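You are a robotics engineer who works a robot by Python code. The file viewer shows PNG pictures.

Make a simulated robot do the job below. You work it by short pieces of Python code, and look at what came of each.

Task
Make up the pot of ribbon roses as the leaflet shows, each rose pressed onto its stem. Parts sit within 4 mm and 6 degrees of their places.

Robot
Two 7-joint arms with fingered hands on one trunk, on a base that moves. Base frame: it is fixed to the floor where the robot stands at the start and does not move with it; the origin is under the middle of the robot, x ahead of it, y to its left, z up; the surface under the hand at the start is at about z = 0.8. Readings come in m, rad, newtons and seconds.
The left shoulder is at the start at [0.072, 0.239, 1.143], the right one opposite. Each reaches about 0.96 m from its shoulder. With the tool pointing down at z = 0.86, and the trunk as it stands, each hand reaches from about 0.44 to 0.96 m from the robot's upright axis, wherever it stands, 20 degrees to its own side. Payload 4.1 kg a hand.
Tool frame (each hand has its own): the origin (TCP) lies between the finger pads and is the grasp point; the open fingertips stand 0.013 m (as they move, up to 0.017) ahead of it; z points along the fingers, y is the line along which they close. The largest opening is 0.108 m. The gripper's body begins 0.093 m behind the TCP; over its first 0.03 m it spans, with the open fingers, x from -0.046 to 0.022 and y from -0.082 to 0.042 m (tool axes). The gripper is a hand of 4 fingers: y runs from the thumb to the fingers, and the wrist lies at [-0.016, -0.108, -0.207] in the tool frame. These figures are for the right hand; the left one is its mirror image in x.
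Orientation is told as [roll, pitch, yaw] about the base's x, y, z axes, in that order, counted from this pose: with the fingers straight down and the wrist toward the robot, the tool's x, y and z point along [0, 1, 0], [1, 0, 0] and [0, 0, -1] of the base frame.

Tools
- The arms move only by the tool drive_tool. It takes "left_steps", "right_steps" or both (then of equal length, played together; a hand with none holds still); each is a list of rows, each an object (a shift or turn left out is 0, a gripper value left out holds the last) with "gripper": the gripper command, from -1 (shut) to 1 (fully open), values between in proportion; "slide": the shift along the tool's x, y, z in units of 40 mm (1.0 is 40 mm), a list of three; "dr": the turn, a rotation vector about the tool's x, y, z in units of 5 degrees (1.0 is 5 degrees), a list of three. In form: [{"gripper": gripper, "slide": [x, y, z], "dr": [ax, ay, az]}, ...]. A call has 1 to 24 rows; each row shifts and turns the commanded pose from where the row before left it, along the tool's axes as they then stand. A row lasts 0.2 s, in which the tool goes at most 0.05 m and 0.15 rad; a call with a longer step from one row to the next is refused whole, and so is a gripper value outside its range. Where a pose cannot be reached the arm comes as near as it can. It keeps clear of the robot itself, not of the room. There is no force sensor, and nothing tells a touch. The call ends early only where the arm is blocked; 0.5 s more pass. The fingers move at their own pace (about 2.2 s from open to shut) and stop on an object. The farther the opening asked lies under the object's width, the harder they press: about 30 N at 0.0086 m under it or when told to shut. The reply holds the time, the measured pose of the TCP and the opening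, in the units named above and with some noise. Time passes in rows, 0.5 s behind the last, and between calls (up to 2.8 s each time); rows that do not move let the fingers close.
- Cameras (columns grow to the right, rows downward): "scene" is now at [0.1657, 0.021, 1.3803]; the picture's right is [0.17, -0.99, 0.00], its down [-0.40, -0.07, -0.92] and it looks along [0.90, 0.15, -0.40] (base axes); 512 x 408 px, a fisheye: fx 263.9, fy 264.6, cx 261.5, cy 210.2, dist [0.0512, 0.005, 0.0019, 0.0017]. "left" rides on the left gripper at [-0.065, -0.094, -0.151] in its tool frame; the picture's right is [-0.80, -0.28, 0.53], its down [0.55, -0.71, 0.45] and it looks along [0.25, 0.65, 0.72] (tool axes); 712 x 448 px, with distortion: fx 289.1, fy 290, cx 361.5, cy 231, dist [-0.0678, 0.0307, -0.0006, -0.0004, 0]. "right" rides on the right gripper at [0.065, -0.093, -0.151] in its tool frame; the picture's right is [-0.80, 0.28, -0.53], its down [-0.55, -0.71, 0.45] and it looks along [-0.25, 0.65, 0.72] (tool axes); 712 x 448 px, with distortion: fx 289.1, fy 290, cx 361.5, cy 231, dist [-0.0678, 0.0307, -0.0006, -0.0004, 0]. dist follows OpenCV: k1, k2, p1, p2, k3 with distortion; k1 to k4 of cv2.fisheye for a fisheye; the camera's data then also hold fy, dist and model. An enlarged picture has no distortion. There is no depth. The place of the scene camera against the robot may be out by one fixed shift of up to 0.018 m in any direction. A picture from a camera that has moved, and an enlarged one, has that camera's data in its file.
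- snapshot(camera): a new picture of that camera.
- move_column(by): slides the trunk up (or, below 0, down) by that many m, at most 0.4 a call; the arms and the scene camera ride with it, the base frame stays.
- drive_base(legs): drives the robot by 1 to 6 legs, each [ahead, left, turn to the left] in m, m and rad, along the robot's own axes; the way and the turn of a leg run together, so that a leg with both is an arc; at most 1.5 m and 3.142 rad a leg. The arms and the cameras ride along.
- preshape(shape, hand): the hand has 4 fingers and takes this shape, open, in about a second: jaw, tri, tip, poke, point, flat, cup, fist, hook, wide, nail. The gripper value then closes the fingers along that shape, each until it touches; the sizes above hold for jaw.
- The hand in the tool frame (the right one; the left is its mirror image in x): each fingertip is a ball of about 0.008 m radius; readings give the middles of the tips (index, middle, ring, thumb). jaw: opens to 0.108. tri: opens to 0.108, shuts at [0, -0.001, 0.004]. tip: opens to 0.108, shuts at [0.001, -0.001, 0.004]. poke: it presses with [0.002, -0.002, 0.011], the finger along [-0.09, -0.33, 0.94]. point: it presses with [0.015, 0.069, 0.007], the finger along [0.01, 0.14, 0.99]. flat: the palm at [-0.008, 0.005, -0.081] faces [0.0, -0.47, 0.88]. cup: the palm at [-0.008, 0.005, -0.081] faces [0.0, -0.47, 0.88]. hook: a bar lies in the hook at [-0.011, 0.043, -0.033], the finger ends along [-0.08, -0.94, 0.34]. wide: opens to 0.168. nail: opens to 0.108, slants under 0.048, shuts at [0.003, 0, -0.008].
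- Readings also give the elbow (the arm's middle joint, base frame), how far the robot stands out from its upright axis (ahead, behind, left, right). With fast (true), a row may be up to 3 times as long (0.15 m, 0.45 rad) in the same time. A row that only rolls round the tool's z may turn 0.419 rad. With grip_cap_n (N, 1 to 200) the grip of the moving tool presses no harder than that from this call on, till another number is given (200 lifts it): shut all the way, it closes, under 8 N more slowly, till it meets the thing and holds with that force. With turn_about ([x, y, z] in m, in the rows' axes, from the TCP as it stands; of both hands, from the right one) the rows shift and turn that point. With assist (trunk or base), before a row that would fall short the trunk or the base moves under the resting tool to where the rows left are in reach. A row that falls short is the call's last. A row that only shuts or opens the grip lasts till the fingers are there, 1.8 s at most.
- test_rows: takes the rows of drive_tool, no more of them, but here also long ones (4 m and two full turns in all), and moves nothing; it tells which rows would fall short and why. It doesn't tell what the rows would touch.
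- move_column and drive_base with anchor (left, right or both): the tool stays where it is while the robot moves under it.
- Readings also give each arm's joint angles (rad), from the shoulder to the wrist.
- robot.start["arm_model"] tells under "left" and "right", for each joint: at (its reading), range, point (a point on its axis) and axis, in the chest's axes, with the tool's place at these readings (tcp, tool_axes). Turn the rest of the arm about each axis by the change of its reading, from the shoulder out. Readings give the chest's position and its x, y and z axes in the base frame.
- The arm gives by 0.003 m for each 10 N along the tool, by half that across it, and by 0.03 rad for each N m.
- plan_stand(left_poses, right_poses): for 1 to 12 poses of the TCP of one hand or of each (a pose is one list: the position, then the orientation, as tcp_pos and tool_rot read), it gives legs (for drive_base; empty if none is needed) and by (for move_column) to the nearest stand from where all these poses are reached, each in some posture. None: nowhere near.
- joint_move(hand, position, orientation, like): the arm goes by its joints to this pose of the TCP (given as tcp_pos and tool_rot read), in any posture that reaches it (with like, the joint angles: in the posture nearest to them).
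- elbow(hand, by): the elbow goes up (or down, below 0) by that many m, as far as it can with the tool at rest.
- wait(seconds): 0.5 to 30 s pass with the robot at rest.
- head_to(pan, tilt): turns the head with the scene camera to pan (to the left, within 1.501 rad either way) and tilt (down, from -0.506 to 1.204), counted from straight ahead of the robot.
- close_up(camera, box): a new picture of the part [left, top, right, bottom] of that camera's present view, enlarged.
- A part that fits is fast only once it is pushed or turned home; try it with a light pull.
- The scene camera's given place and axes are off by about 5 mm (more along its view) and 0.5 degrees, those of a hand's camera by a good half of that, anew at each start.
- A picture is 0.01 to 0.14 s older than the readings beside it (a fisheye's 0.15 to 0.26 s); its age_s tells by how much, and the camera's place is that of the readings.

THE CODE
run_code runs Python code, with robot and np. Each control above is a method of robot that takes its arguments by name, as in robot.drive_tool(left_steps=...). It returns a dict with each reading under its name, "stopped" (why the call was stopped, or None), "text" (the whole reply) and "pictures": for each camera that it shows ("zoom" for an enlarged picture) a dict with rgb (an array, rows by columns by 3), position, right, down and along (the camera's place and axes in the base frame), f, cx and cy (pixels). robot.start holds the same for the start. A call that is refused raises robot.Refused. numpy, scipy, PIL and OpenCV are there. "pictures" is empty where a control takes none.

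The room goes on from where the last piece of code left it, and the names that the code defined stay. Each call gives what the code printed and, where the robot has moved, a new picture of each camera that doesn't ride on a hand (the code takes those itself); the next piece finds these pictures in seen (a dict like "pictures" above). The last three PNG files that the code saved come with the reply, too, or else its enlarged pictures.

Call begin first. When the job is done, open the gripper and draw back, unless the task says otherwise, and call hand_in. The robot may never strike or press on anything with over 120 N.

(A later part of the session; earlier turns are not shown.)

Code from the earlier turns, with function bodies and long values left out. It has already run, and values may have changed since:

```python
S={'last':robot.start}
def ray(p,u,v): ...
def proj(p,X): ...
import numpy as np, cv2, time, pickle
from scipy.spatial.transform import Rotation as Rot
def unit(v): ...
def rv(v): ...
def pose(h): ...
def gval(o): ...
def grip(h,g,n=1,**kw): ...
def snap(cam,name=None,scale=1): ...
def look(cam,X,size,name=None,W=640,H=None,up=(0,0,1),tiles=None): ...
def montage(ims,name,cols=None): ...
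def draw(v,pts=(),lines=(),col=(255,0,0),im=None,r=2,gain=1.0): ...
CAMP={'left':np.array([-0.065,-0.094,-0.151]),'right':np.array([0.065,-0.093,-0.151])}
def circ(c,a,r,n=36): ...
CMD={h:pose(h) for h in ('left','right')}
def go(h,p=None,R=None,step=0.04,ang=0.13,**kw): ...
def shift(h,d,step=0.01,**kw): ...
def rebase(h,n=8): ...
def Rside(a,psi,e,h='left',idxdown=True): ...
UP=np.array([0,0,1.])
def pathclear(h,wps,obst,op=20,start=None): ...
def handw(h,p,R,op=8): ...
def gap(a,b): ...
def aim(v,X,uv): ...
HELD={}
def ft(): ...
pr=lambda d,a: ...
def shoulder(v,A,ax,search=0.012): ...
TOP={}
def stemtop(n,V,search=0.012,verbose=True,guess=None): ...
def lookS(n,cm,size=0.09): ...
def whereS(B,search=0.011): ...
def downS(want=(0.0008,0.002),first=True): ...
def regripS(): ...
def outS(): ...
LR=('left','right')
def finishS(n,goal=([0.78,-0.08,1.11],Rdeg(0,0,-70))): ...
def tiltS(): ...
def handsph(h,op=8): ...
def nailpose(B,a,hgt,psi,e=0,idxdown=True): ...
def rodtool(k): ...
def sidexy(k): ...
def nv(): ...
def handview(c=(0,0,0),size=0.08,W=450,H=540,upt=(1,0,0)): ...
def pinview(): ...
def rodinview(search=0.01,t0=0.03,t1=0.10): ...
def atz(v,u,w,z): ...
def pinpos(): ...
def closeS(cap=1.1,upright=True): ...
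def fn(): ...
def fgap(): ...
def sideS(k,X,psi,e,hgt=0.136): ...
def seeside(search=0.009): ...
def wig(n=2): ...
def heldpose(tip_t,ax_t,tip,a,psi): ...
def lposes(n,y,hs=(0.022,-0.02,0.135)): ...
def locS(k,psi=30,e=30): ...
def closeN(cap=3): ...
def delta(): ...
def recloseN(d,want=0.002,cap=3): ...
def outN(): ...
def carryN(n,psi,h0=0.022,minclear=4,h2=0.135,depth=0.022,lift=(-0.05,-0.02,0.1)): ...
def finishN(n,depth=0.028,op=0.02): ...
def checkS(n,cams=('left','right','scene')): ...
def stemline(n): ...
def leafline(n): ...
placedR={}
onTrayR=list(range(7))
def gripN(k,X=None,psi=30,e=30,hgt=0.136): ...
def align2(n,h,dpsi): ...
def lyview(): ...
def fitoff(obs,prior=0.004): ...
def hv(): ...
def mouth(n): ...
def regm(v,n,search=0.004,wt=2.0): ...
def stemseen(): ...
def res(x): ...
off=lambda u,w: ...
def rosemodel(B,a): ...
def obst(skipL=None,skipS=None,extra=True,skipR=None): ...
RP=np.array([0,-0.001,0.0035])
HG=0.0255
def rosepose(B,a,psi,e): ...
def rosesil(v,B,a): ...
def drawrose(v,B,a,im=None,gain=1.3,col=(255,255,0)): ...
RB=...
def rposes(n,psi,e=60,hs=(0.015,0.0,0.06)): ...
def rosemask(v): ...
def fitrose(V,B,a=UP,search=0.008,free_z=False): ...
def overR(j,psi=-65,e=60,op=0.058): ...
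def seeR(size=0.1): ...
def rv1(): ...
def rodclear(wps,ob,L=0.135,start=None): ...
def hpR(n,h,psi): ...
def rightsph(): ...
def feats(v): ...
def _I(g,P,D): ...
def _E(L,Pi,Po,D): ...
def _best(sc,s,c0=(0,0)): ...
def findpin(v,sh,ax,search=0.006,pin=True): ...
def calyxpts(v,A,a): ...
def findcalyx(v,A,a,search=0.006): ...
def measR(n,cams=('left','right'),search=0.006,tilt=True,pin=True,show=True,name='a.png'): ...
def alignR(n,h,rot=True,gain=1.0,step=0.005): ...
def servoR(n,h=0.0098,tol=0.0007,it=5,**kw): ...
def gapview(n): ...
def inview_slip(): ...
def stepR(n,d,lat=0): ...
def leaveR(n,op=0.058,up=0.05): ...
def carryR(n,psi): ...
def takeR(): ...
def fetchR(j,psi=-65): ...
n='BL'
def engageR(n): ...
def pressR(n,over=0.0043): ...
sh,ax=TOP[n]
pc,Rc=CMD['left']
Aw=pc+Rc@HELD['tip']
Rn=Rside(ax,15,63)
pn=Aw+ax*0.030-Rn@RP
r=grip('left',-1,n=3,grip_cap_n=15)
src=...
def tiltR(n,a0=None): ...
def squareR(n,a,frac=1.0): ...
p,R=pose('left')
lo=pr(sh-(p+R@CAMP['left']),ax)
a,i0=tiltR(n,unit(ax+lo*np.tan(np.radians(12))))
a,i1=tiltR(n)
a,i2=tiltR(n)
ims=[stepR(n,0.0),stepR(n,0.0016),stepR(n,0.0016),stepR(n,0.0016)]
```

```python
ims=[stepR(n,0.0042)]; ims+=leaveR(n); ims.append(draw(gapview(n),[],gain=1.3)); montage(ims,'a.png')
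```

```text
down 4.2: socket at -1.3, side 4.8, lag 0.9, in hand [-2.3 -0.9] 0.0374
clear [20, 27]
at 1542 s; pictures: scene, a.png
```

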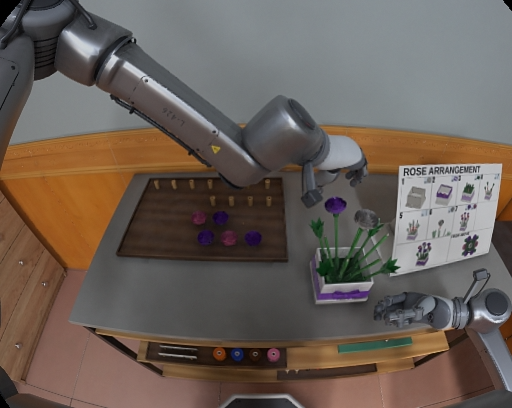

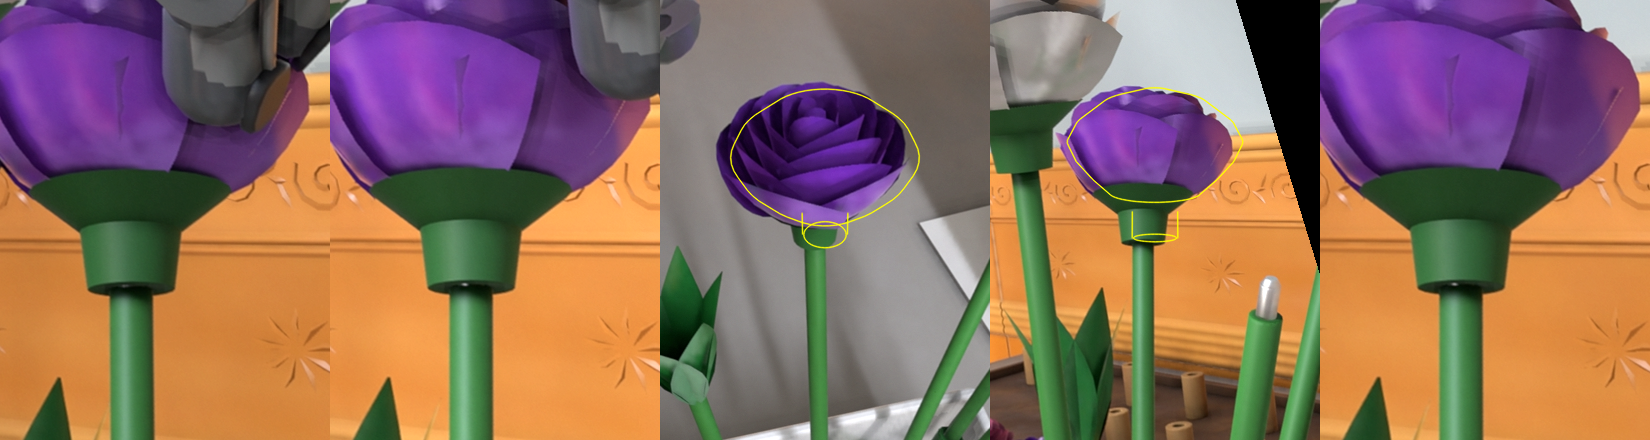

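```python
import subprocess, os, re
t=''.join(open(f'lib{k}.py').read()+'\n' for k in range(1,18) if os.path.exists(f'lib{k}.py'))
def src(name):
    ms=list(re.finditer(r'^def '+name+r'\(.*?(?=^\S)',t+'\nX',re.S|re.M))
    return ms[-1].group(0) if ms else None
for n in ['overR','hpR','rv1','rposes','observer2','rosepose','ft','obst','fitrose','handview']:
    print(src(n))
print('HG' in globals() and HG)
```

```text
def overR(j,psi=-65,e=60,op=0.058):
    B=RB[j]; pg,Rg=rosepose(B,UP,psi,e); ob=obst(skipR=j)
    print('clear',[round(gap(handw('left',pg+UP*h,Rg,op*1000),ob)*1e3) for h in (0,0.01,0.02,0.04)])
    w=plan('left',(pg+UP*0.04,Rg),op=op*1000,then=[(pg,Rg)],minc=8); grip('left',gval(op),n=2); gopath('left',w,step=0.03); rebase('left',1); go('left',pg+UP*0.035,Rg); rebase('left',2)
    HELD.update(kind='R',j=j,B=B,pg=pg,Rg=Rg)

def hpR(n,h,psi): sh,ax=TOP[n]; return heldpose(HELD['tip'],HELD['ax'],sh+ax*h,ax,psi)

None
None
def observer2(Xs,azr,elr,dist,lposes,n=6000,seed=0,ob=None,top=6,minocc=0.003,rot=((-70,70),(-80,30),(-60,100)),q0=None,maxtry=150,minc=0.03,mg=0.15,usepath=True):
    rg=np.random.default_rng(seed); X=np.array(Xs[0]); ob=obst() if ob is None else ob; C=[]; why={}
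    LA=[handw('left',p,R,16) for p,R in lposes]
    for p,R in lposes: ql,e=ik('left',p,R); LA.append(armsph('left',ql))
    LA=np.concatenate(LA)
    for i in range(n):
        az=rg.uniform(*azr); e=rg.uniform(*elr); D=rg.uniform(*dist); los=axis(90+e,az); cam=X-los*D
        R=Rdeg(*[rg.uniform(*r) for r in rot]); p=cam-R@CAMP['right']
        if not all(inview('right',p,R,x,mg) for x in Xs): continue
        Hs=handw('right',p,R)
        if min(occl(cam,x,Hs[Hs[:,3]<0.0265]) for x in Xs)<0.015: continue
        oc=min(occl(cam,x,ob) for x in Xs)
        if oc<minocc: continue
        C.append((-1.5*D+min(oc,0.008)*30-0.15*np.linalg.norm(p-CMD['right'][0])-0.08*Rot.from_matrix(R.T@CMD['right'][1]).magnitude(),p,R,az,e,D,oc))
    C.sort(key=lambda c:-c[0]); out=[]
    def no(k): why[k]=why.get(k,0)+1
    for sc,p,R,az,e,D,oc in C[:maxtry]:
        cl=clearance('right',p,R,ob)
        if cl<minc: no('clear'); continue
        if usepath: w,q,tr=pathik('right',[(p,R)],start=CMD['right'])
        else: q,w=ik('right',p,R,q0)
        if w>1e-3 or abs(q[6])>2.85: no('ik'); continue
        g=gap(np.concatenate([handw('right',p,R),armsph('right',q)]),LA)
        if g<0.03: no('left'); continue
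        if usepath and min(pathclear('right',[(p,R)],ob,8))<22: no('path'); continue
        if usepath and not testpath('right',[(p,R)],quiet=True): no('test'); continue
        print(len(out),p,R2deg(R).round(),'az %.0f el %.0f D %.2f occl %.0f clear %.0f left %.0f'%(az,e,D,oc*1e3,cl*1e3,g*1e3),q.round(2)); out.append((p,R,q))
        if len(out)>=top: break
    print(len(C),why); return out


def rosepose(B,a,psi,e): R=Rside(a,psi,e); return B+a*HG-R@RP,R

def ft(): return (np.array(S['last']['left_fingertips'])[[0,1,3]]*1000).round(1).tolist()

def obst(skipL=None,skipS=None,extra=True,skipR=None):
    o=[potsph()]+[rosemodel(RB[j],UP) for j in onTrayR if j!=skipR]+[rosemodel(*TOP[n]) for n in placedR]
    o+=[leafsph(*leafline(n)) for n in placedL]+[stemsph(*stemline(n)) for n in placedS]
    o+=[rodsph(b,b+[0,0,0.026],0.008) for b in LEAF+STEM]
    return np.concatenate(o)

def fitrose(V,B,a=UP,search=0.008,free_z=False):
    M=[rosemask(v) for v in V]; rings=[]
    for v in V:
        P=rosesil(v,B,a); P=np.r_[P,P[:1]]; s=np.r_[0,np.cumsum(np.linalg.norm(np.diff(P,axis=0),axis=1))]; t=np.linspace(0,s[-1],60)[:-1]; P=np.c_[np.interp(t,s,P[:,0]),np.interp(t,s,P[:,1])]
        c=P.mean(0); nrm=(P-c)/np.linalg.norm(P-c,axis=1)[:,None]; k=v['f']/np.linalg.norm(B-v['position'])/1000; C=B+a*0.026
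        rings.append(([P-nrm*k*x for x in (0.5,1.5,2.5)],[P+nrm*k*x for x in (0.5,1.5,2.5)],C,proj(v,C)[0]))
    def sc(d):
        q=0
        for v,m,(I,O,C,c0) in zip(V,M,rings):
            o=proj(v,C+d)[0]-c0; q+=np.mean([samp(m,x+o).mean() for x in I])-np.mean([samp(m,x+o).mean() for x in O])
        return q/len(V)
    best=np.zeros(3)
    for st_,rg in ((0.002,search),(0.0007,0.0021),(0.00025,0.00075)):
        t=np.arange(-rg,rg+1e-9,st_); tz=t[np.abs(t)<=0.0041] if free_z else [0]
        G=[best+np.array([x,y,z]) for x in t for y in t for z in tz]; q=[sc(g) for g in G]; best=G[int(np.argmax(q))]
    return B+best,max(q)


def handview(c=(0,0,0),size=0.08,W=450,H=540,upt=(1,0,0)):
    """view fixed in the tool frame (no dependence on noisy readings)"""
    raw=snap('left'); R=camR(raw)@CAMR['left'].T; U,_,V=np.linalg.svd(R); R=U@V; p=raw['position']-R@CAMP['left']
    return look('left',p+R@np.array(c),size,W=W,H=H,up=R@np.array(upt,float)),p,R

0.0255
at 1542 s; pictures: none, as the robot has not moved
```

```python
code='''
def takeR(up=0.0065,cap=15):
    j=HELD['j']; B=RB[j]; v=look('left',B+UP*0.02,0.07,W=480,H=480); B2,q=fitrose([v],B,search=0.006); los=unit(np.r_[v['along'][:2],0]); d=B2-B; d=d-los*(d@los)
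    cu,q2,dd,th,s=findcalyx(v,B,UP,0.004); d2=atz(v,*cu,B[2]+0.001)-B; d2[2]=0; print('outline',(d*1e3).round(1),'%.2f'%q,'socket',(d2*1e3).round(1),'%.2f'%q2)
    if q2>0.45 and abs((d2-d)@s)<0.002: d=d2-los*(d2@los)*0.4
    i0=drawrose(v,B+d,UP)
    if np.linalg.norm(d)>0.0045: montage([i0],'c.png'); raise RuntimeError('look first')
    HELD['B']=B+d; pg,Rg=HELD['pg']+d+[0,0,up],HELD['Rg']
    go('left',pg+UP*0.012,Rg,step=0.01); rebase('left',3); go('left',pg,Rg,step=0.006); i1=rv1()
    r=grip('left',-1,n=3,grip_cap_n=3); o1=r['left_opening']; r=grip('left',-1,n=3,grip_cap_n=cap); print(o1,r['left_opening'],ft())
    p,R=pose('left'); HELD.update(tip=R.T@(HELD['B']-p),ax=R.T@UP); i2=rv1()
    print('tips above socket',[round(float((p+R@(np.array(x)/1000)-HELD['B'])[2])*1e3,1) for x in ft()])
    montage([i0,i1,i2],'c.png')
def liftR():
    shift('left',[0,0,0.015],step=0.005); shift('left',[0,0,0.05],step=0.015); print(ft()); onTrayR.remove(HELD['j']); i2=rv1(); v,d=inview_slip(); print('socket in hand',d)
    montage([i2,draw(v,[],gain=1.3)],'b.png')
'''
open('lib18.py','w').write(code); exec(code)
print(onTrayR, ft())
for j in onTrayR:
    for psi in (-85,-75,-65,-55,-45):
        pg,Rg=rosepose(RB[j],UP,psi,60); pg=pg+UP*0.0065; ob=obst(skipR=j)
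        print(j,psi,[round(gap(handw('left',pg+UP*h,Rg,58),ob)*1e3) for h in (0,0.02,0.04)],end=' | ')
    print()
sh,ax=TOP['L']; im=draw(look('right',sh+ax*0.02,0.12,W=600,H=600,up=ax),[sh],gain=1.3)
s=snap('scene')
montage([im],'a.png')
```

```text
[0, 1, 4, 5, 6] [[-9.3, 36.2, 4.1], [10.4, 36.6, 3.8], [4.7, -38.2, 3.3]]
0 -85 [12, 23, 37] | 0 -75 [10, 20, 34] | 0 -65 [9, 18, 32] | 0 -55 [5, 17, 32] | 0 -45 [5, 18, 33] | 
1 -85 [7, 20, 34] | 1 -75 [11, 21, 35] | 1 -65 [9, 19, 33] | 1 -55 [6, 18, 32] | 1 -45 [6, 19, 33] | 
4 -85 [12, 24, 39] | 4 -75 [11, 22, 38] | 4 -65 [12, 22, 37] | 4 -55 [14, 24, 38] | 4 -45 [8, 21, 38] | 
5 -85 [12, 25, 40] | 5 -75 [12, 23, 38] | 5 -65 [13, 23, 38] | 5 -55 [15, 24, 39] | 5 -45 [9, 21, 38] | 
6 -85 [38, 45, 54] | 6 -75 [32, 40, 51] | 6 -65 [25, 34, 47] | 6 -55 [19, 29, 42] | 6 -45 [12, 24, 39] |
at 1542 s; pictures: a.png
```

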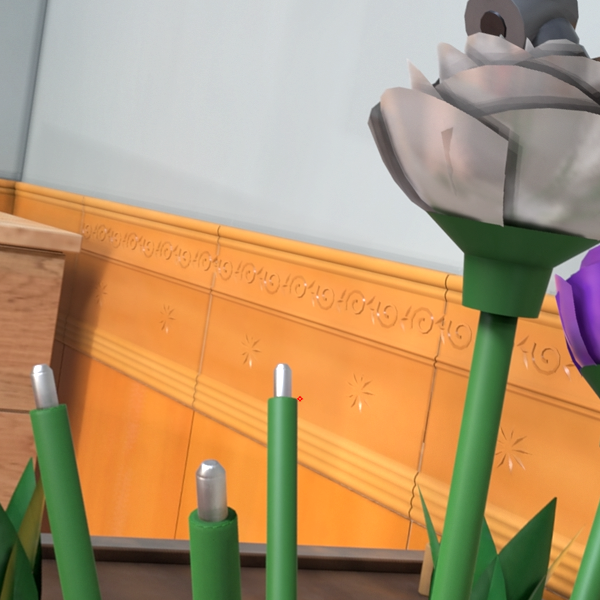

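```python
overR(5,-60); takeR()
```

```text
clear [11, 15, 20, 33]
plan 2 [15, 14]
outline [-1.5  0.1  0. ] 0.44 socket [-2.9  1.2  0. ] 0.87
0.0369 0.0357 [[-9.9, 22.7, 4.1], [8.6, 21.0, 4.1], [3.4, -30.6, 3.3]]
tips above socket [26.4, 35.7, 33.7]
at 1552 s; pictures: scene, c.png
```

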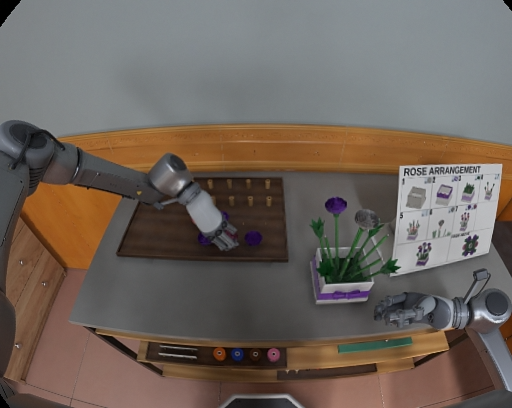

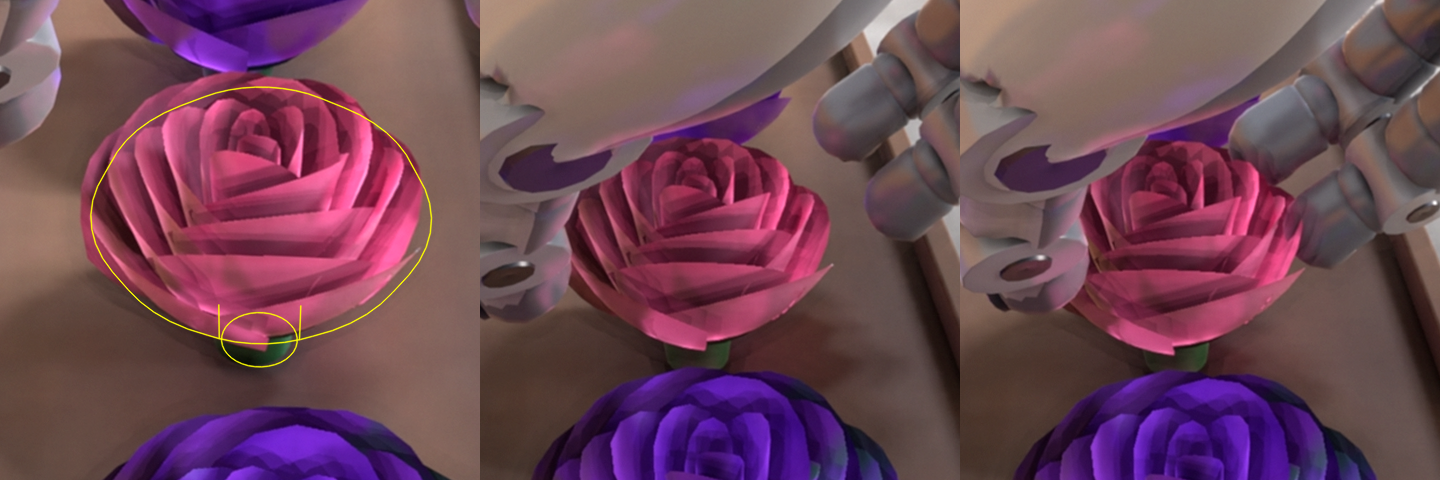

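```python
v,d=inview_slip(); i0=draw(v,[],gain=1.3); print(d)
shift('left',[0,0,0.004],step=0.004); v,d=inview_slip(); i1=draw(v,[],gain=1.3); print(d,ft(),S['last']['left_opening'])
montage([i0,i1],'a.png')
```

```text
[-3.2 -1.1]
[-2.3  0.5] [[-10.0, 20.3, 4.2], [9.1, 20.5, 4.1], [2.1, -29.4, 2.1]] 0.0336
at 1553 s; pictures: scene, a.png
```

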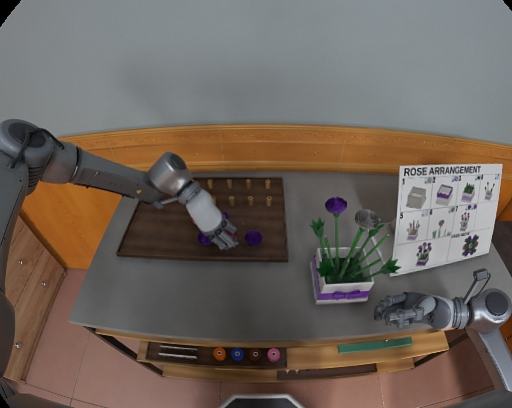

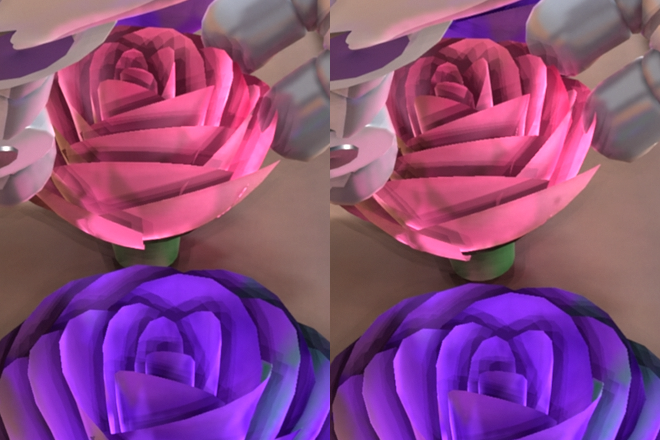

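```python
grip('left',gval(0.058),n=2)
ims=[]
pg0=CMD['left'][0].copy()-UP*0.004; Rg=CMD['left'][1].copy()
v=look('left',RB[5]+UP*0.02,0.08,W=330,H=440); ims.append(draw(v,[],gain=1.2))
for dz in (-0.003,-0.006):
    go('left',pg0+UP*dz,Rg,step=0.004)
    r=grip('left',-1,n=3,grip_cap_n=3); p,R=pose('left')
    print(dz,r['left_opening'],ft(),'tips above socket',[round(float((p+R@(np.array(x)/1000)-HELD['B'])[2])*1e3,1) for x in ft()])
    v,d=inview_slip(); ims.append(draw(v,[],gain=1.2)); print(d)
    grip('left',gval(0.058),n=2)
montage(ims,'a.png')
```

```text
-0.003 0.039 [[-9.7, 25.1, 3.5], [10.1, 26.9, 3.9], [2.2, -29.5, 3.3]] tips above socket [23.9, 33.5, 30.0]
[-2.6 -5.4]
-0.006 0.0375 [[-8.0, 23.1, 5.2], [10.7, 28.1, 5.1], [1.6, -29.8, 3.3]] tips above socket [21.1, 30.5, 27.5]
[-5.4 -5.4]
at 1563 s; pictures: scene, a.png
```

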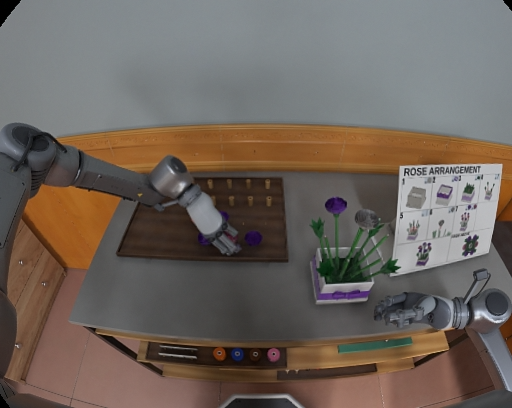

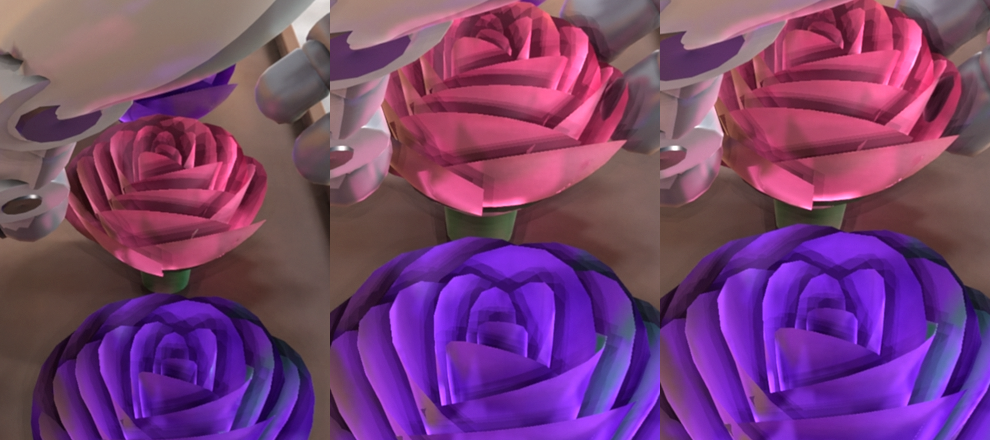

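```python
go('left',pg0+UP*(-0.003),Rg,step=0.004)
r=grip('left',-1,n=3,grip_cap_n=3); o1=r['left_opening']; r=grip('left',-1,n=3,grip_cap_n=15); p,R=pose('left')
print(o1,r['left_opening'],ft(),'tips above socket',[round(float((p+R@(np.array(x)/1000)-HELD['B'])[2])*1e3,1) for x in ft()])
HELD.update(tip=R.T@(HELD['B']-p),ax=R.T@UP)
v,d=inview_slip(); ims=[draw(v,[],gain=1.2)]; print(d)
shift('left',[0,0,0.005],step=0.004); v,d=inview_slip(); ims.append(draw(v,[],gain=1.2)); print(d,ft(),S['last']['left_opening'])
montage(ims,'a.png')
```

```text
0.0392 0.0374 [[-10.1, 23.0, 4.1], [10.2, 25.4, 3.8], [2.4, -29.2, 2.9]] tips above socket [22.2, 32.7, 29.4]
[-2.5 -3.8]
[-2.7  0.3] [[-10.1, 23.0, 4.1], [8.6, 24.4, 4.6], [2.0, -30.9, 2.6]] 0.0365
at 1567 s; pictures: scene, a.png
```

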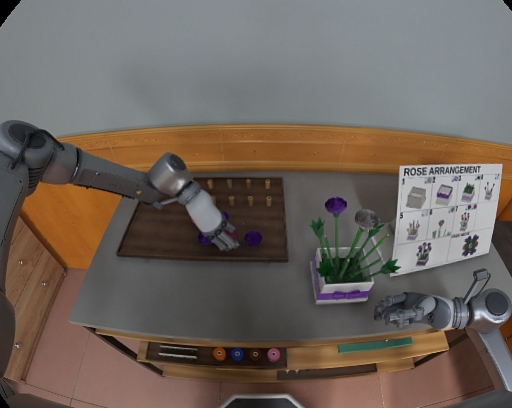

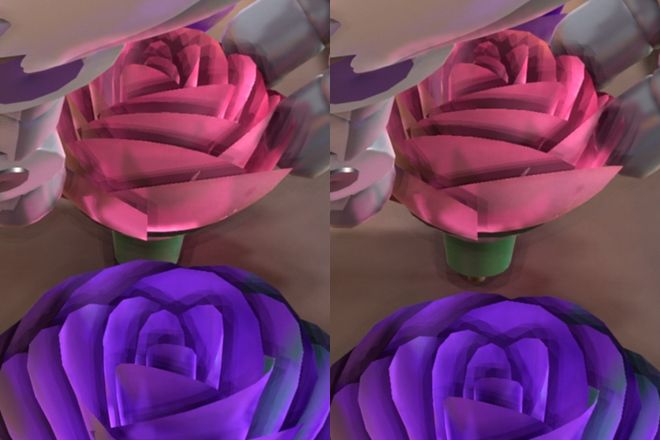

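```python
liftR(); carryR('L',-50); V=measR('L')
```

```text
[[-10.1, 23.0, 4.1], [8.6, 24.4, 4.6], [2.0, -30.9, 2.6]]
socket in hand [-2.6  0.9]
clear [34, 22]
plan 1 [71]
[[-10.2, 23.3, 3.6], [9.3, 24.0, 4.1], [1.5, -29.6, 2.9]]
   left pin 3.30 [ 1.4 -0.6] socket 1.00 [-2.5  0.9]  | right pin 2.77 [-3.5 -0.4] socket 0.67 [2.  1.3] turn -5.5
socket above shoulder 18.8, sideways [ 3.2  0.5 -0.2] |3.26| tilt 5.6, miss [0.0, 0.0]
at 1575 s; pictures: scene, b.png, a.png
```

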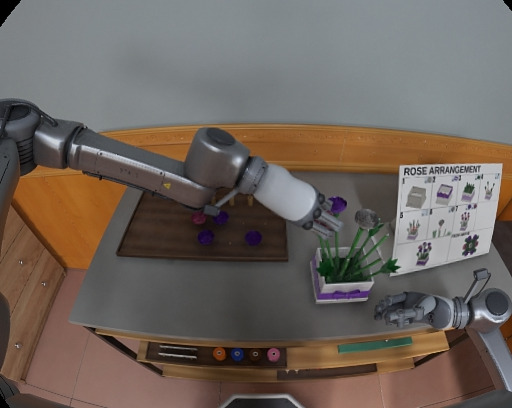

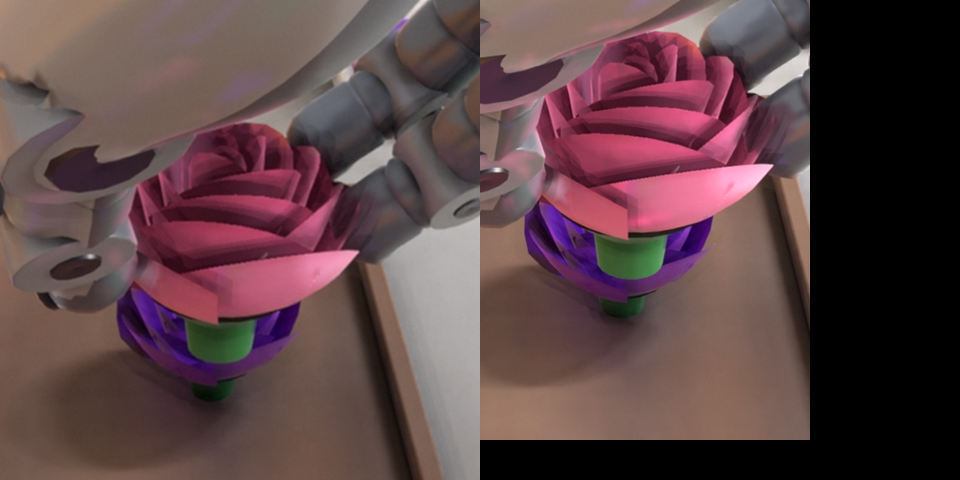

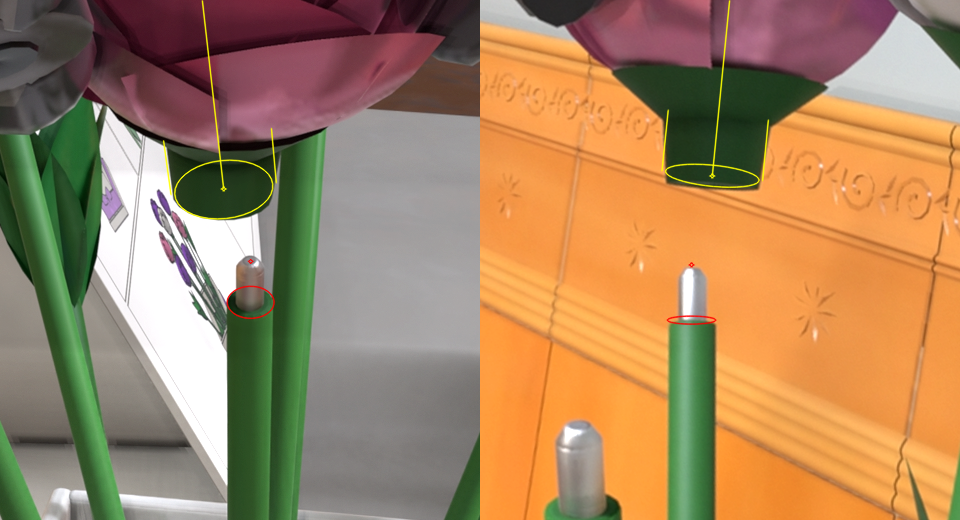

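```python
ok,ims=engageR('L'); print(ok); montage(ims,'a.png')
```

```text
left pin 3.31 [ 1.4 -0.7] socket 0.96 [0.6 0.6]  | right pin 2.59 [-3.4 -0.6] socket 0.74 [-0.8  0.8] turn 0.0
socket above shoulder 9.3, sideways [ 0.4 -0.4  0.1] |0.52| tilt 0.3, miss [0.2, 0.2]
down 6.3: socket at 3.2, side 4.0, lag 0.2, in hand [-0.5 -0.3] 0.0353
True
at 1578 s; pictures: scene, a.png
```

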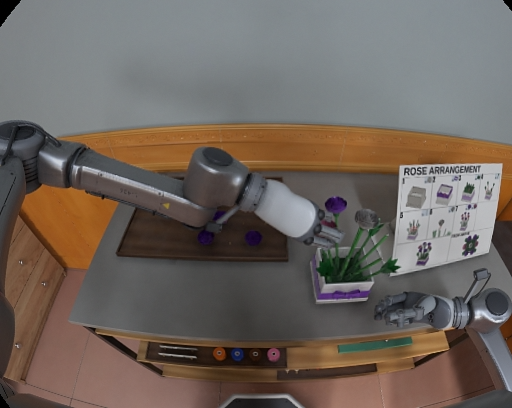

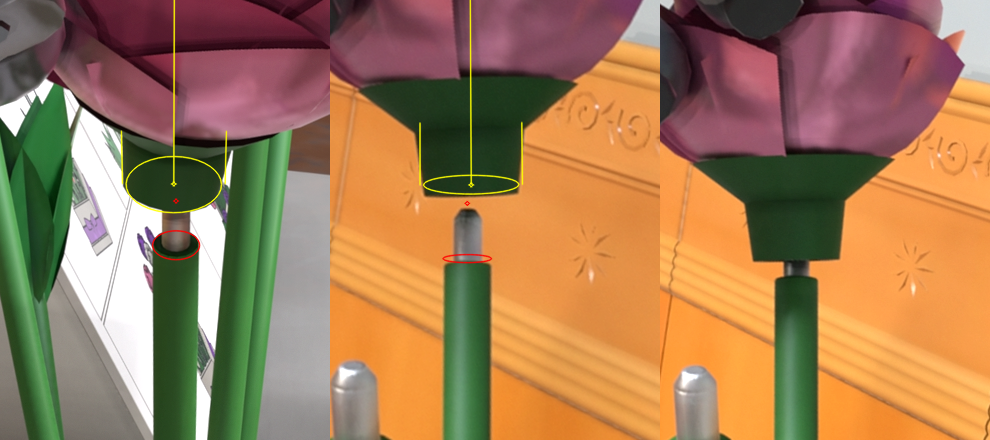

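```python
ims=pressR('L'); print(ft()); montage(ims,'a.png')
```

```text
down 3.0: socket at 1.2, side 3.3, lag -0.1, in hand [-0.4 -0.4] 0.0353
down 2.1: socket at 1.0, side 3.0, lag 1.8, in hand [-1.8 -1.1] 0.0351
down 2.1: socket at 1.0, side 3.2, lag 2.2, in hand [-1.9 -1.5] 0.0357
down -4.0: socket at 1.2, side 2.4, lag -0.0, in hand [-1.7 -1. ] 0.0356
down -4.0: socket at 5.1, side 1.9, lag -0.5, in hand [-1.5 -0.7] 0.0345
[[-9.9, 21.9, 4.3], [9.1, 24.9, 4.1], [1.4, -28.1, 3.0]]
at 1583 s; pictures: scene, a.png
```

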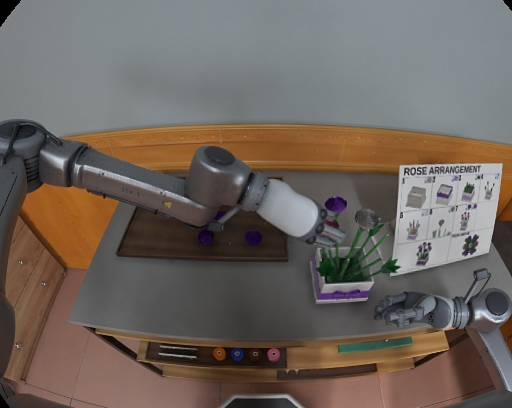

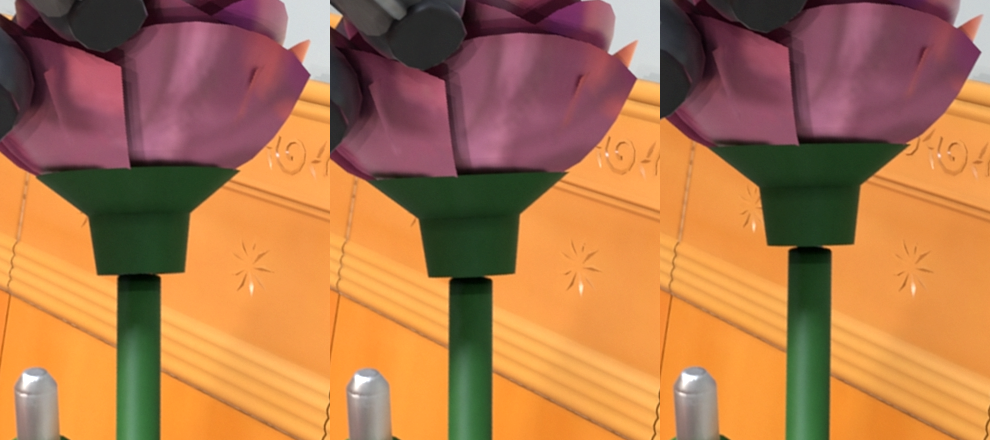

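```python
ims=[]
for n in ['L','C','BL']:
    sh,ax=TOP[n]; ims.append(draw(look('right',sh+ax*0.004,0.03,W=480,H=480,up=ax),[],gain=1.6))
sh,ax=TOP['L']; ims.append(draw(look('left',sh+ax*0.004,0.03,W=480,H=480,up=ax),[],gain=1.8))
montage(ims,'a.png')
```

```text
at 1583 s; pictures: a.png
```

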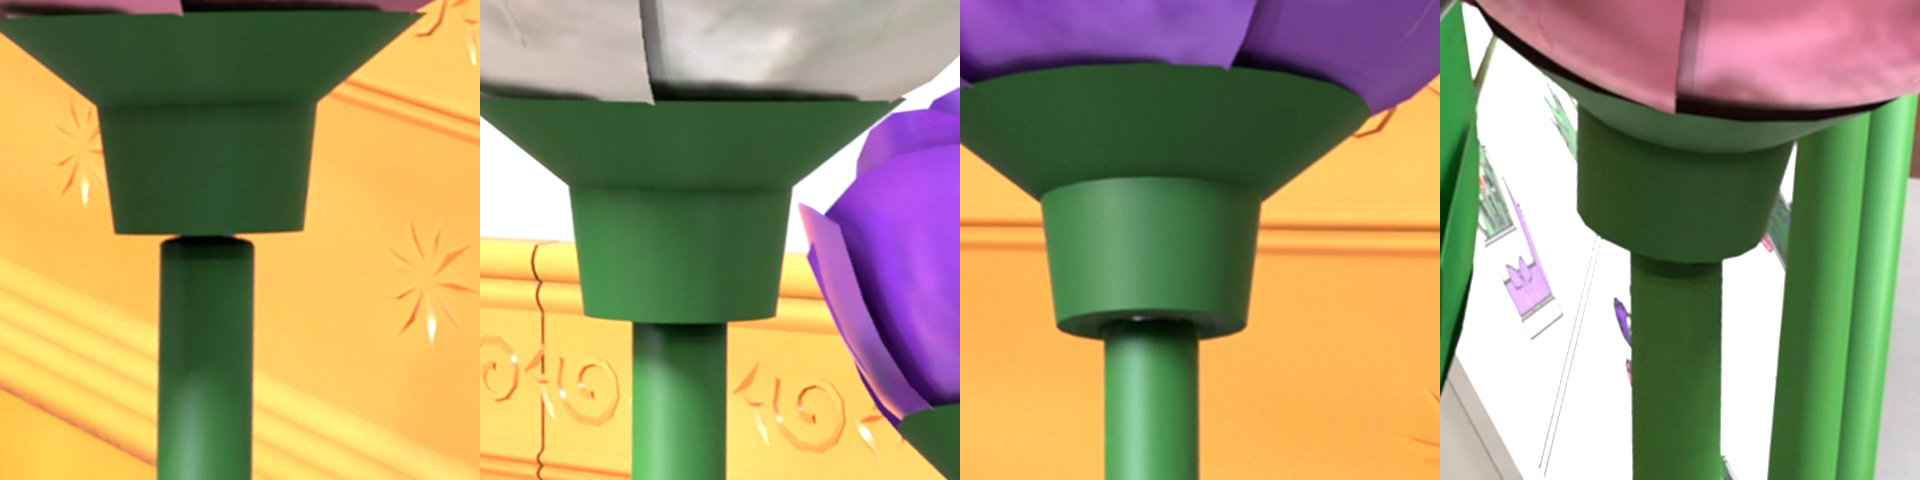

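```python
i0=stepR('L',0.0042); ims=leaveR('L'); montage([i0]+ims,'a.png')
```

```text
down 4.2: socket at 1.3, side 2.2, lag 0.4, in hand [-1.6 -0.8] 0.0345
clear [25, 30]
at 1588 s; pictures: scene, a.png
```

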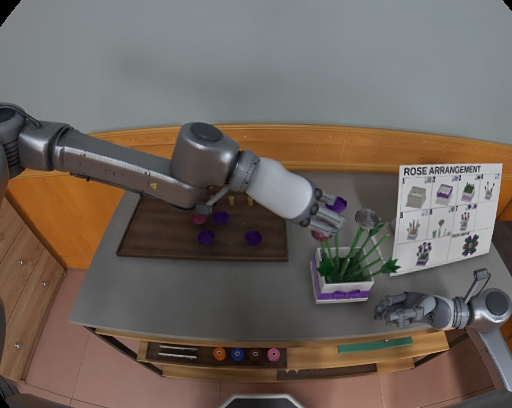

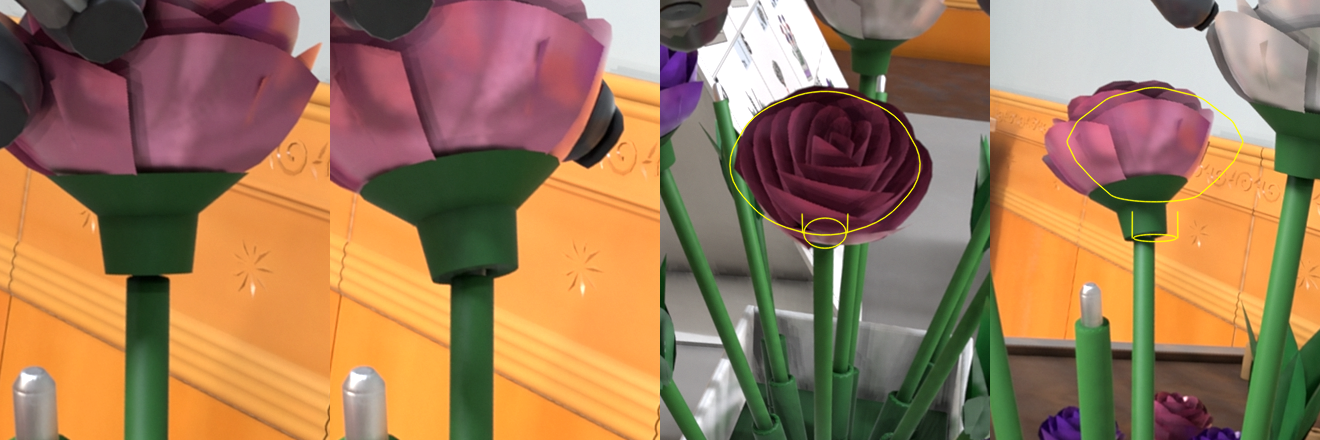

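```python
sh,ax=TOP['L']
ims=[draw(look('right',sh+ax*0.015,0.07,W=520,H=520,up=ax),[],gain=1.4), draw(look('left',sh+ax*0.015,0.08,W=520,H=520,up=ax),[],gain=1.6), draw(look('right',sh+ax*0.003,0.03,W=520,H=520,up=ax),[],gain=1.7)]
montage(ims,'a.png'); print(ax, mouth('L'))
print(src('stepR') is not None)
hist=[x for x in sorted(os.listdir('.'))]; print(hist[:80])
```

```text
[0.0032 0.3251 0.9457] (array([ 0.7002, -0.2101,  0.8785]), array([-0.0015,  0.2764,  0.961 ]))
True
['.link', '.mark', '.new', '.shown', 'a.png', 'b.png', 'c.png', 'lib1.py', 'lib10.py', 'lib11.py', 'lib12.py', 'lib13.py', 'lib14.py', 'lib15.py', 'lib16.py', 'lib17.py', 'lib18.py', 'lib2.py', 'lib3.py', 'lib4.py', 'lib5.py', 'lib6.py', 'lib7.py', 'lib8.py', 'lib9.py', 'now.json', 'pics', 'printed.txt', 'z.png']
at 1588 s; pictures: a.png
```

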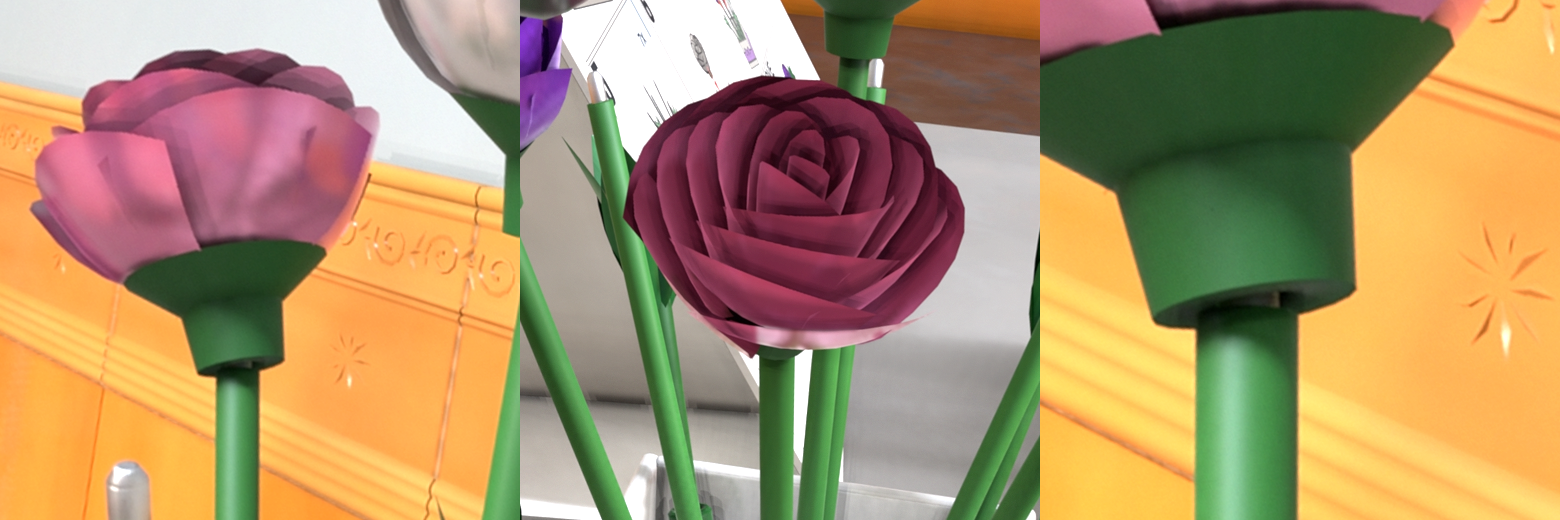

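```python
print(src('findpin')); print(src('heldpose')); print(src('rosemask')); print(src('rosesil')); print(src('drawrose')); print(src('aim'))
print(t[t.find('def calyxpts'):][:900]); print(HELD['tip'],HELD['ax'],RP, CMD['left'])
```

```text
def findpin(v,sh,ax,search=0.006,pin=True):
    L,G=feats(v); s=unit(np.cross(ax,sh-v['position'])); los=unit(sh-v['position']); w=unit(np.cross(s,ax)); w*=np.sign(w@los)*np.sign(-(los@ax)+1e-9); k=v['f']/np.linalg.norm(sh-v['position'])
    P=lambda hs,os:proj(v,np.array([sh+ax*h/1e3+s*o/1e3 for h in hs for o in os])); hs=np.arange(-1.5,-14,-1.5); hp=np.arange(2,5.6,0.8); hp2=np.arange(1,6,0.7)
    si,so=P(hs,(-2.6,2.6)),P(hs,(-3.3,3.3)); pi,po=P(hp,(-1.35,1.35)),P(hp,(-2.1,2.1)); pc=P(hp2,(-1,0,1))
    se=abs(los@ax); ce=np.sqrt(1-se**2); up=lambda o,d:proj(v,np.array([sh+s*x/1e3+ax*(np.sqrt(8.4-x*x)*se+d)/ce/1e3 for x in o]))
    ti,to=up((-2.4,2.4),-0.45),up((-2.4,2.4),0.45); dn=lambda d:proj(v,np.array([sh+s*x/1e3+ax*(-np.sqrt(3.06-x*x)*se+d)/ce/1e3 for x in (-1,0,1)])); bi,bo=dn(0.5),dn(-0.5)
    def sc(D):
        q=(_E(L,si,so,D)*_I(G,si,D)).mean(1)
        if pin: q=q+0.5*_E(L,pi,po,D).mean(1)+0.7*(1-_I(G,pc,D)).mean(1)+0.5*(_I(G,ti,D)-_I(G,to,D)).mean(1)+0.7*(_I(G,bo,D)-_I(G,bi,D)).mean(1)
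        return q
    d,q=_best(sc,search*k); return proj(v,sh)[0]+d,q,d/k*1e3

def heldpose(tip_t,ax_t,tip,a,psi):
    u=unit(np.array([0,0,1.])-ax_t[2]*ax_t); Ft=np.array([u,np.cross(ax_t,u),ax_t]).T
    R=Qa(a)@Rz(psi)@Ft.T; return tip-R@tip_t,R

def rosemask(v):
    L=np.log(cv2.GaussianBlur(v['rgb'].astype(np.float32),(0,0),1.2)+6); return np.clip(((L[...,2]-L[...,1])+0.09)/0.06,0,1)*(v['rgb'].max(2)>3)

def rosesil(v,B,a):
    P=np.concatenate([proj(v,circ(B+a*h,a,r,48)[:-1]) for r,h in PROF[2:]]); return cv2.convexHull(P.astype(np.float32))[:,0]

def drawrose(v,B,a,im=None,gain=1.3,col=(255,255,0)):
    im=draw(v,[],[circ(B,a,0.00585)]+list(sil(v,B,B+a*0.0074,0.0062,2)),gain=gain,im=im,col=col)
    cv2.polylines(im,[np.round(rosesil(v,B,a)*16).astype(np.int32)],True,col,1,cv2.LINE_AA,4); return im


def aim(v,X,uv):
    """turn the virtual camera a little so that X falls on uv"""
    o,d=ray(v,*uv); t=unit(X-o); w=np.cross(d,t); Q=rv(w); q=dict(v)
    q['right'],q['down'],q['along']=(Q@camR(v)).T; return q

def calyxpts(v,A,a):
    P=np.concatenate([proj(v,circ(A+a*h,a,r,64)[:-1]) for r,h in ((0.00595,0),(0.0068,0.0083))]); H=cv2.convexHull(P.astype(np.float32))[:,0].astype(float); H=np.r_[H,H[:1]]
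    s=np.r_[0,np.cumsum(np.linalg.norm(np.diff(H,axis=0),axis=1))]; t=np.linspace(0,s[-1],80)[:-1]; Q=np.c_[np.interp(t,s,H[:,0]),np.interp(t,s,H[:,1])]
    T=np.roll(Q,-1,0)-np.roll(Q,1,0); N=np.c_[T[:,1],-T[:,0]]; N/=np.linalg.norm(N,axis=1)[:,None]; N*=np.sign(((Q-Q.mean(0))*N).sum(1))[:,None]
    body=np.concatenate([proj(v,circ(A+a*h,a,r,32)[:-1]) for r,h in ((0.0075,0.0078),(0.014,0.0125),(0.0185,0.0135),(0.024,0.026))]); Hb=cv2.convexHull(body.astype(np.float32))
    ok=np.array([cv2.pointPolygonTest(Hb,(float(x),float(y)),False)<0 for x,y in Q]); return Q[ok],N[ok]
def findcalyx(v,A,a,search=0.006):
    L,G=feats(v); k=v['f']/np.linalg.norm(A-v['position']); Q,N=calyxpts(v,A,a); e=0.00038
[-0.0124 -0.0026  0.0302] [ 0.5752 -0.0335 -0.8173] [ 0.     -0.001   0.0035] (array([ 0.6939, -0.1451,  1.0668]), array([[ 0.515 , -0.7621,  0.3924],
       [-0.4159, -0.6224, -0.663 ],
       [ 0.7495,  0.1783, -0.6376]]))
at 1588 s; pictures: none, as the robot has not moved
```

```python
code='''
def stemside(v,sh,ax,search=0.006,hs=np.arange(-12,-34,-2.)):
    L,G=feats(v); s=unit(np.cross(ax,sh-v['position'])); k=v['f']/np.linalg.norm(sh-v['position'])
    best=(-1,0)
    for o in np.arange(-search,search,0.0001):
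        P=lambda os:proj(v,np.array([sh+ax*h/1e3+s*(x/1e3+o) for h in hs for x in os]))
        si,so=P((-2.6,2.6)),P((-3.3,3.3)); q=float((_E(L,si,so,np.zeros((1,2)))*_I(G,si,np.zeros((1,2)))).mean())
        if q>best[0]: best=(q,o)
    return best[1],s,best[0]
def viewsR(n,size=0.09):
    sh,ax=TOP[n]; V=[]
    for cm in LR:
        v=look(cm,sh+ax*0.008,size,W=600,H=600,up=ax); o,s,q=stemside(v,sh,ax); print(cm,'stem side %.1f (%.2f)'%(o*1e3,q)); V.append(aim(v,sh,proj(v,sh+s*o)[0]))
    return V
'''
open('lib18.py','a').write(code); exec(code)
V=viewsR('L'); sh,ax=TOP['L']
e1=unit(np.cross(ax,[0,0,1])); e2=np.cross(e1,ax)*-1
print(e1,e2)
a=unit(ax+e2*np.tan(np.radians(12))+e1*np.tan(np.radians(-3)))
montage([drawrose(v,sh+ax*0.0008,a) for v in V],'a.png')
```

```text
left stem side 0.5 (0.99)
right stem side 3.1 (0.94)
[ 1.     -0.0099  0.    ] [ 0.0094  0.9456 -0.3251]
at 1588 s; pictures: a.png
```

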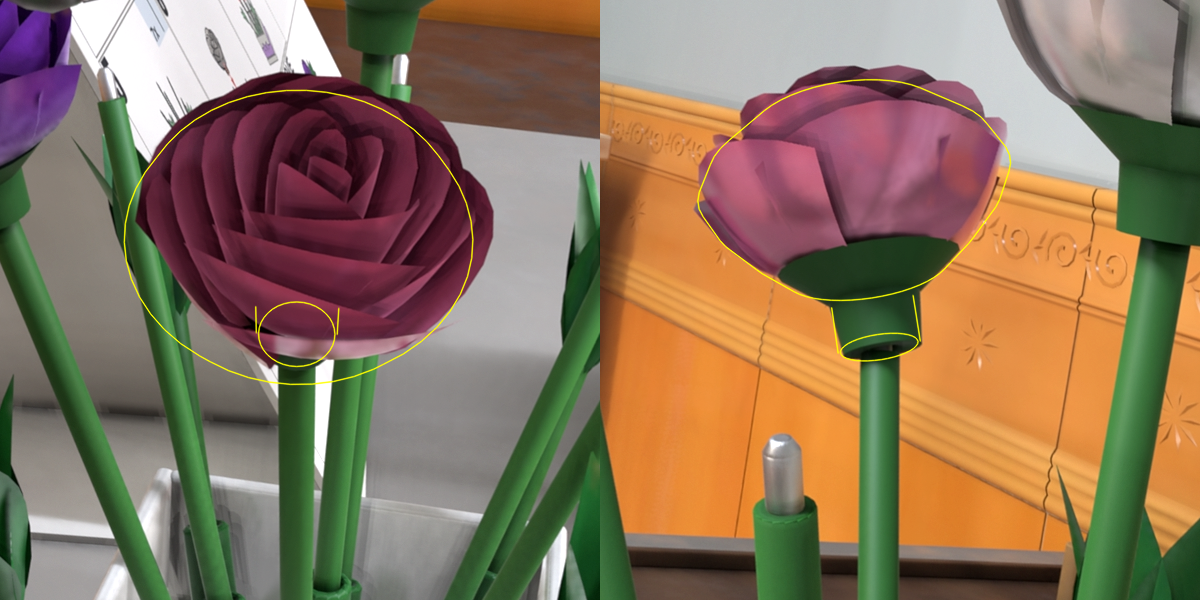

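```python
a=unit(ax+e2*np.tan(np.radians(8))+e1*np.tan(np.radians(-7)))
montage([drawrose(v,sh+ax*0.0008,a) for v in V],'a.png')
for psi in (-60,-50,-40,-30):
    pg,Rg=rosepose(sh,a,psi,60); pg=pg+a*0.0035
    pl=dict(placedR); placedR.pop('L'); ob=obst(); placedR.update(pl)
    print(psi,[round(gap(handw('left',pg+a*h,Rg,58),ob)*1e3) for h in (0,0.01,0.02,0.04)], np.degrees(Rot.from_matrix(Rg.T@CMD['left'][1]).magnitude()).round(1))
```

```text
-60 [28, 36, 45, 57] 12.6
-50 [29, 35, 39, 52] 5.9
-40 [26, 30, 35, 48] 10.5
-30 [22, 26, 31, 46] 19.7
at 1588 s; pictures: a.png
```

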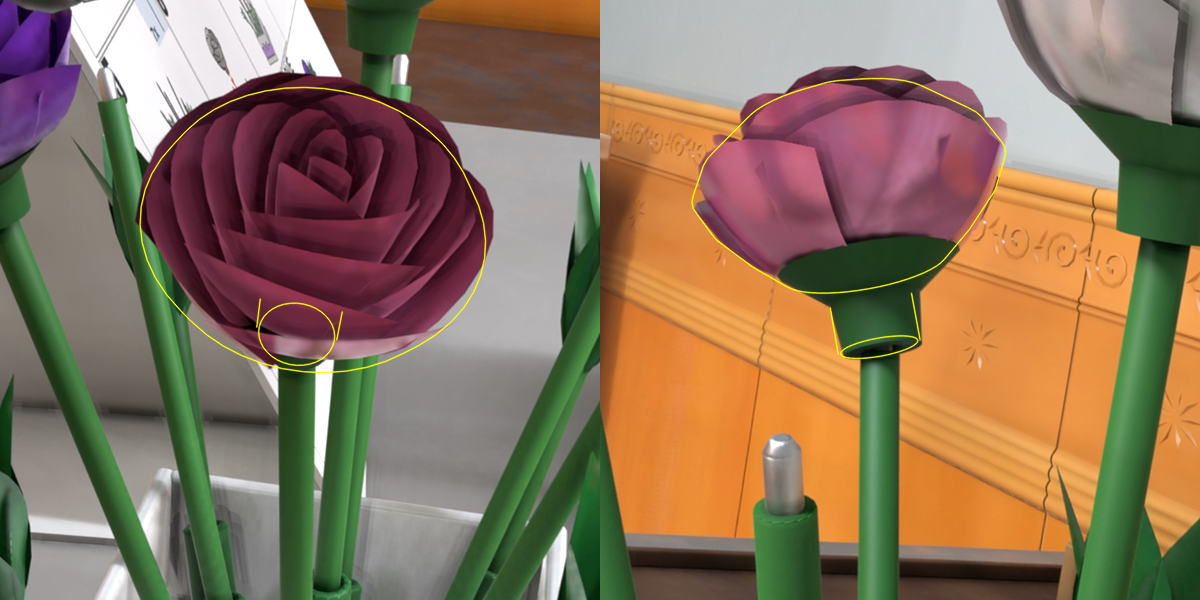

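```python
placedR.pop('L')
pg,Rg=rosepose(sh+ax*0.0005,a,-50,60); pg=pg+a*0.0035
go('left',pg+a*0.03,Rg,step=0.01,ang=0.05); rebase('left',2); go('left',pg+a*0.012,Rg,step=0.008); rebase('left',3); go('left',pg,Rg,step=0.005)
V=viewsR('L'); ims=[drawrose(v,sh+ax*0.0008,a) for v in V]
montage(ims,'a.png')
```

```text
left stem side 0.0 (0.97)
right stem side 3.1 (0.88)
at 1591 s; pictures: scene, a.png
```

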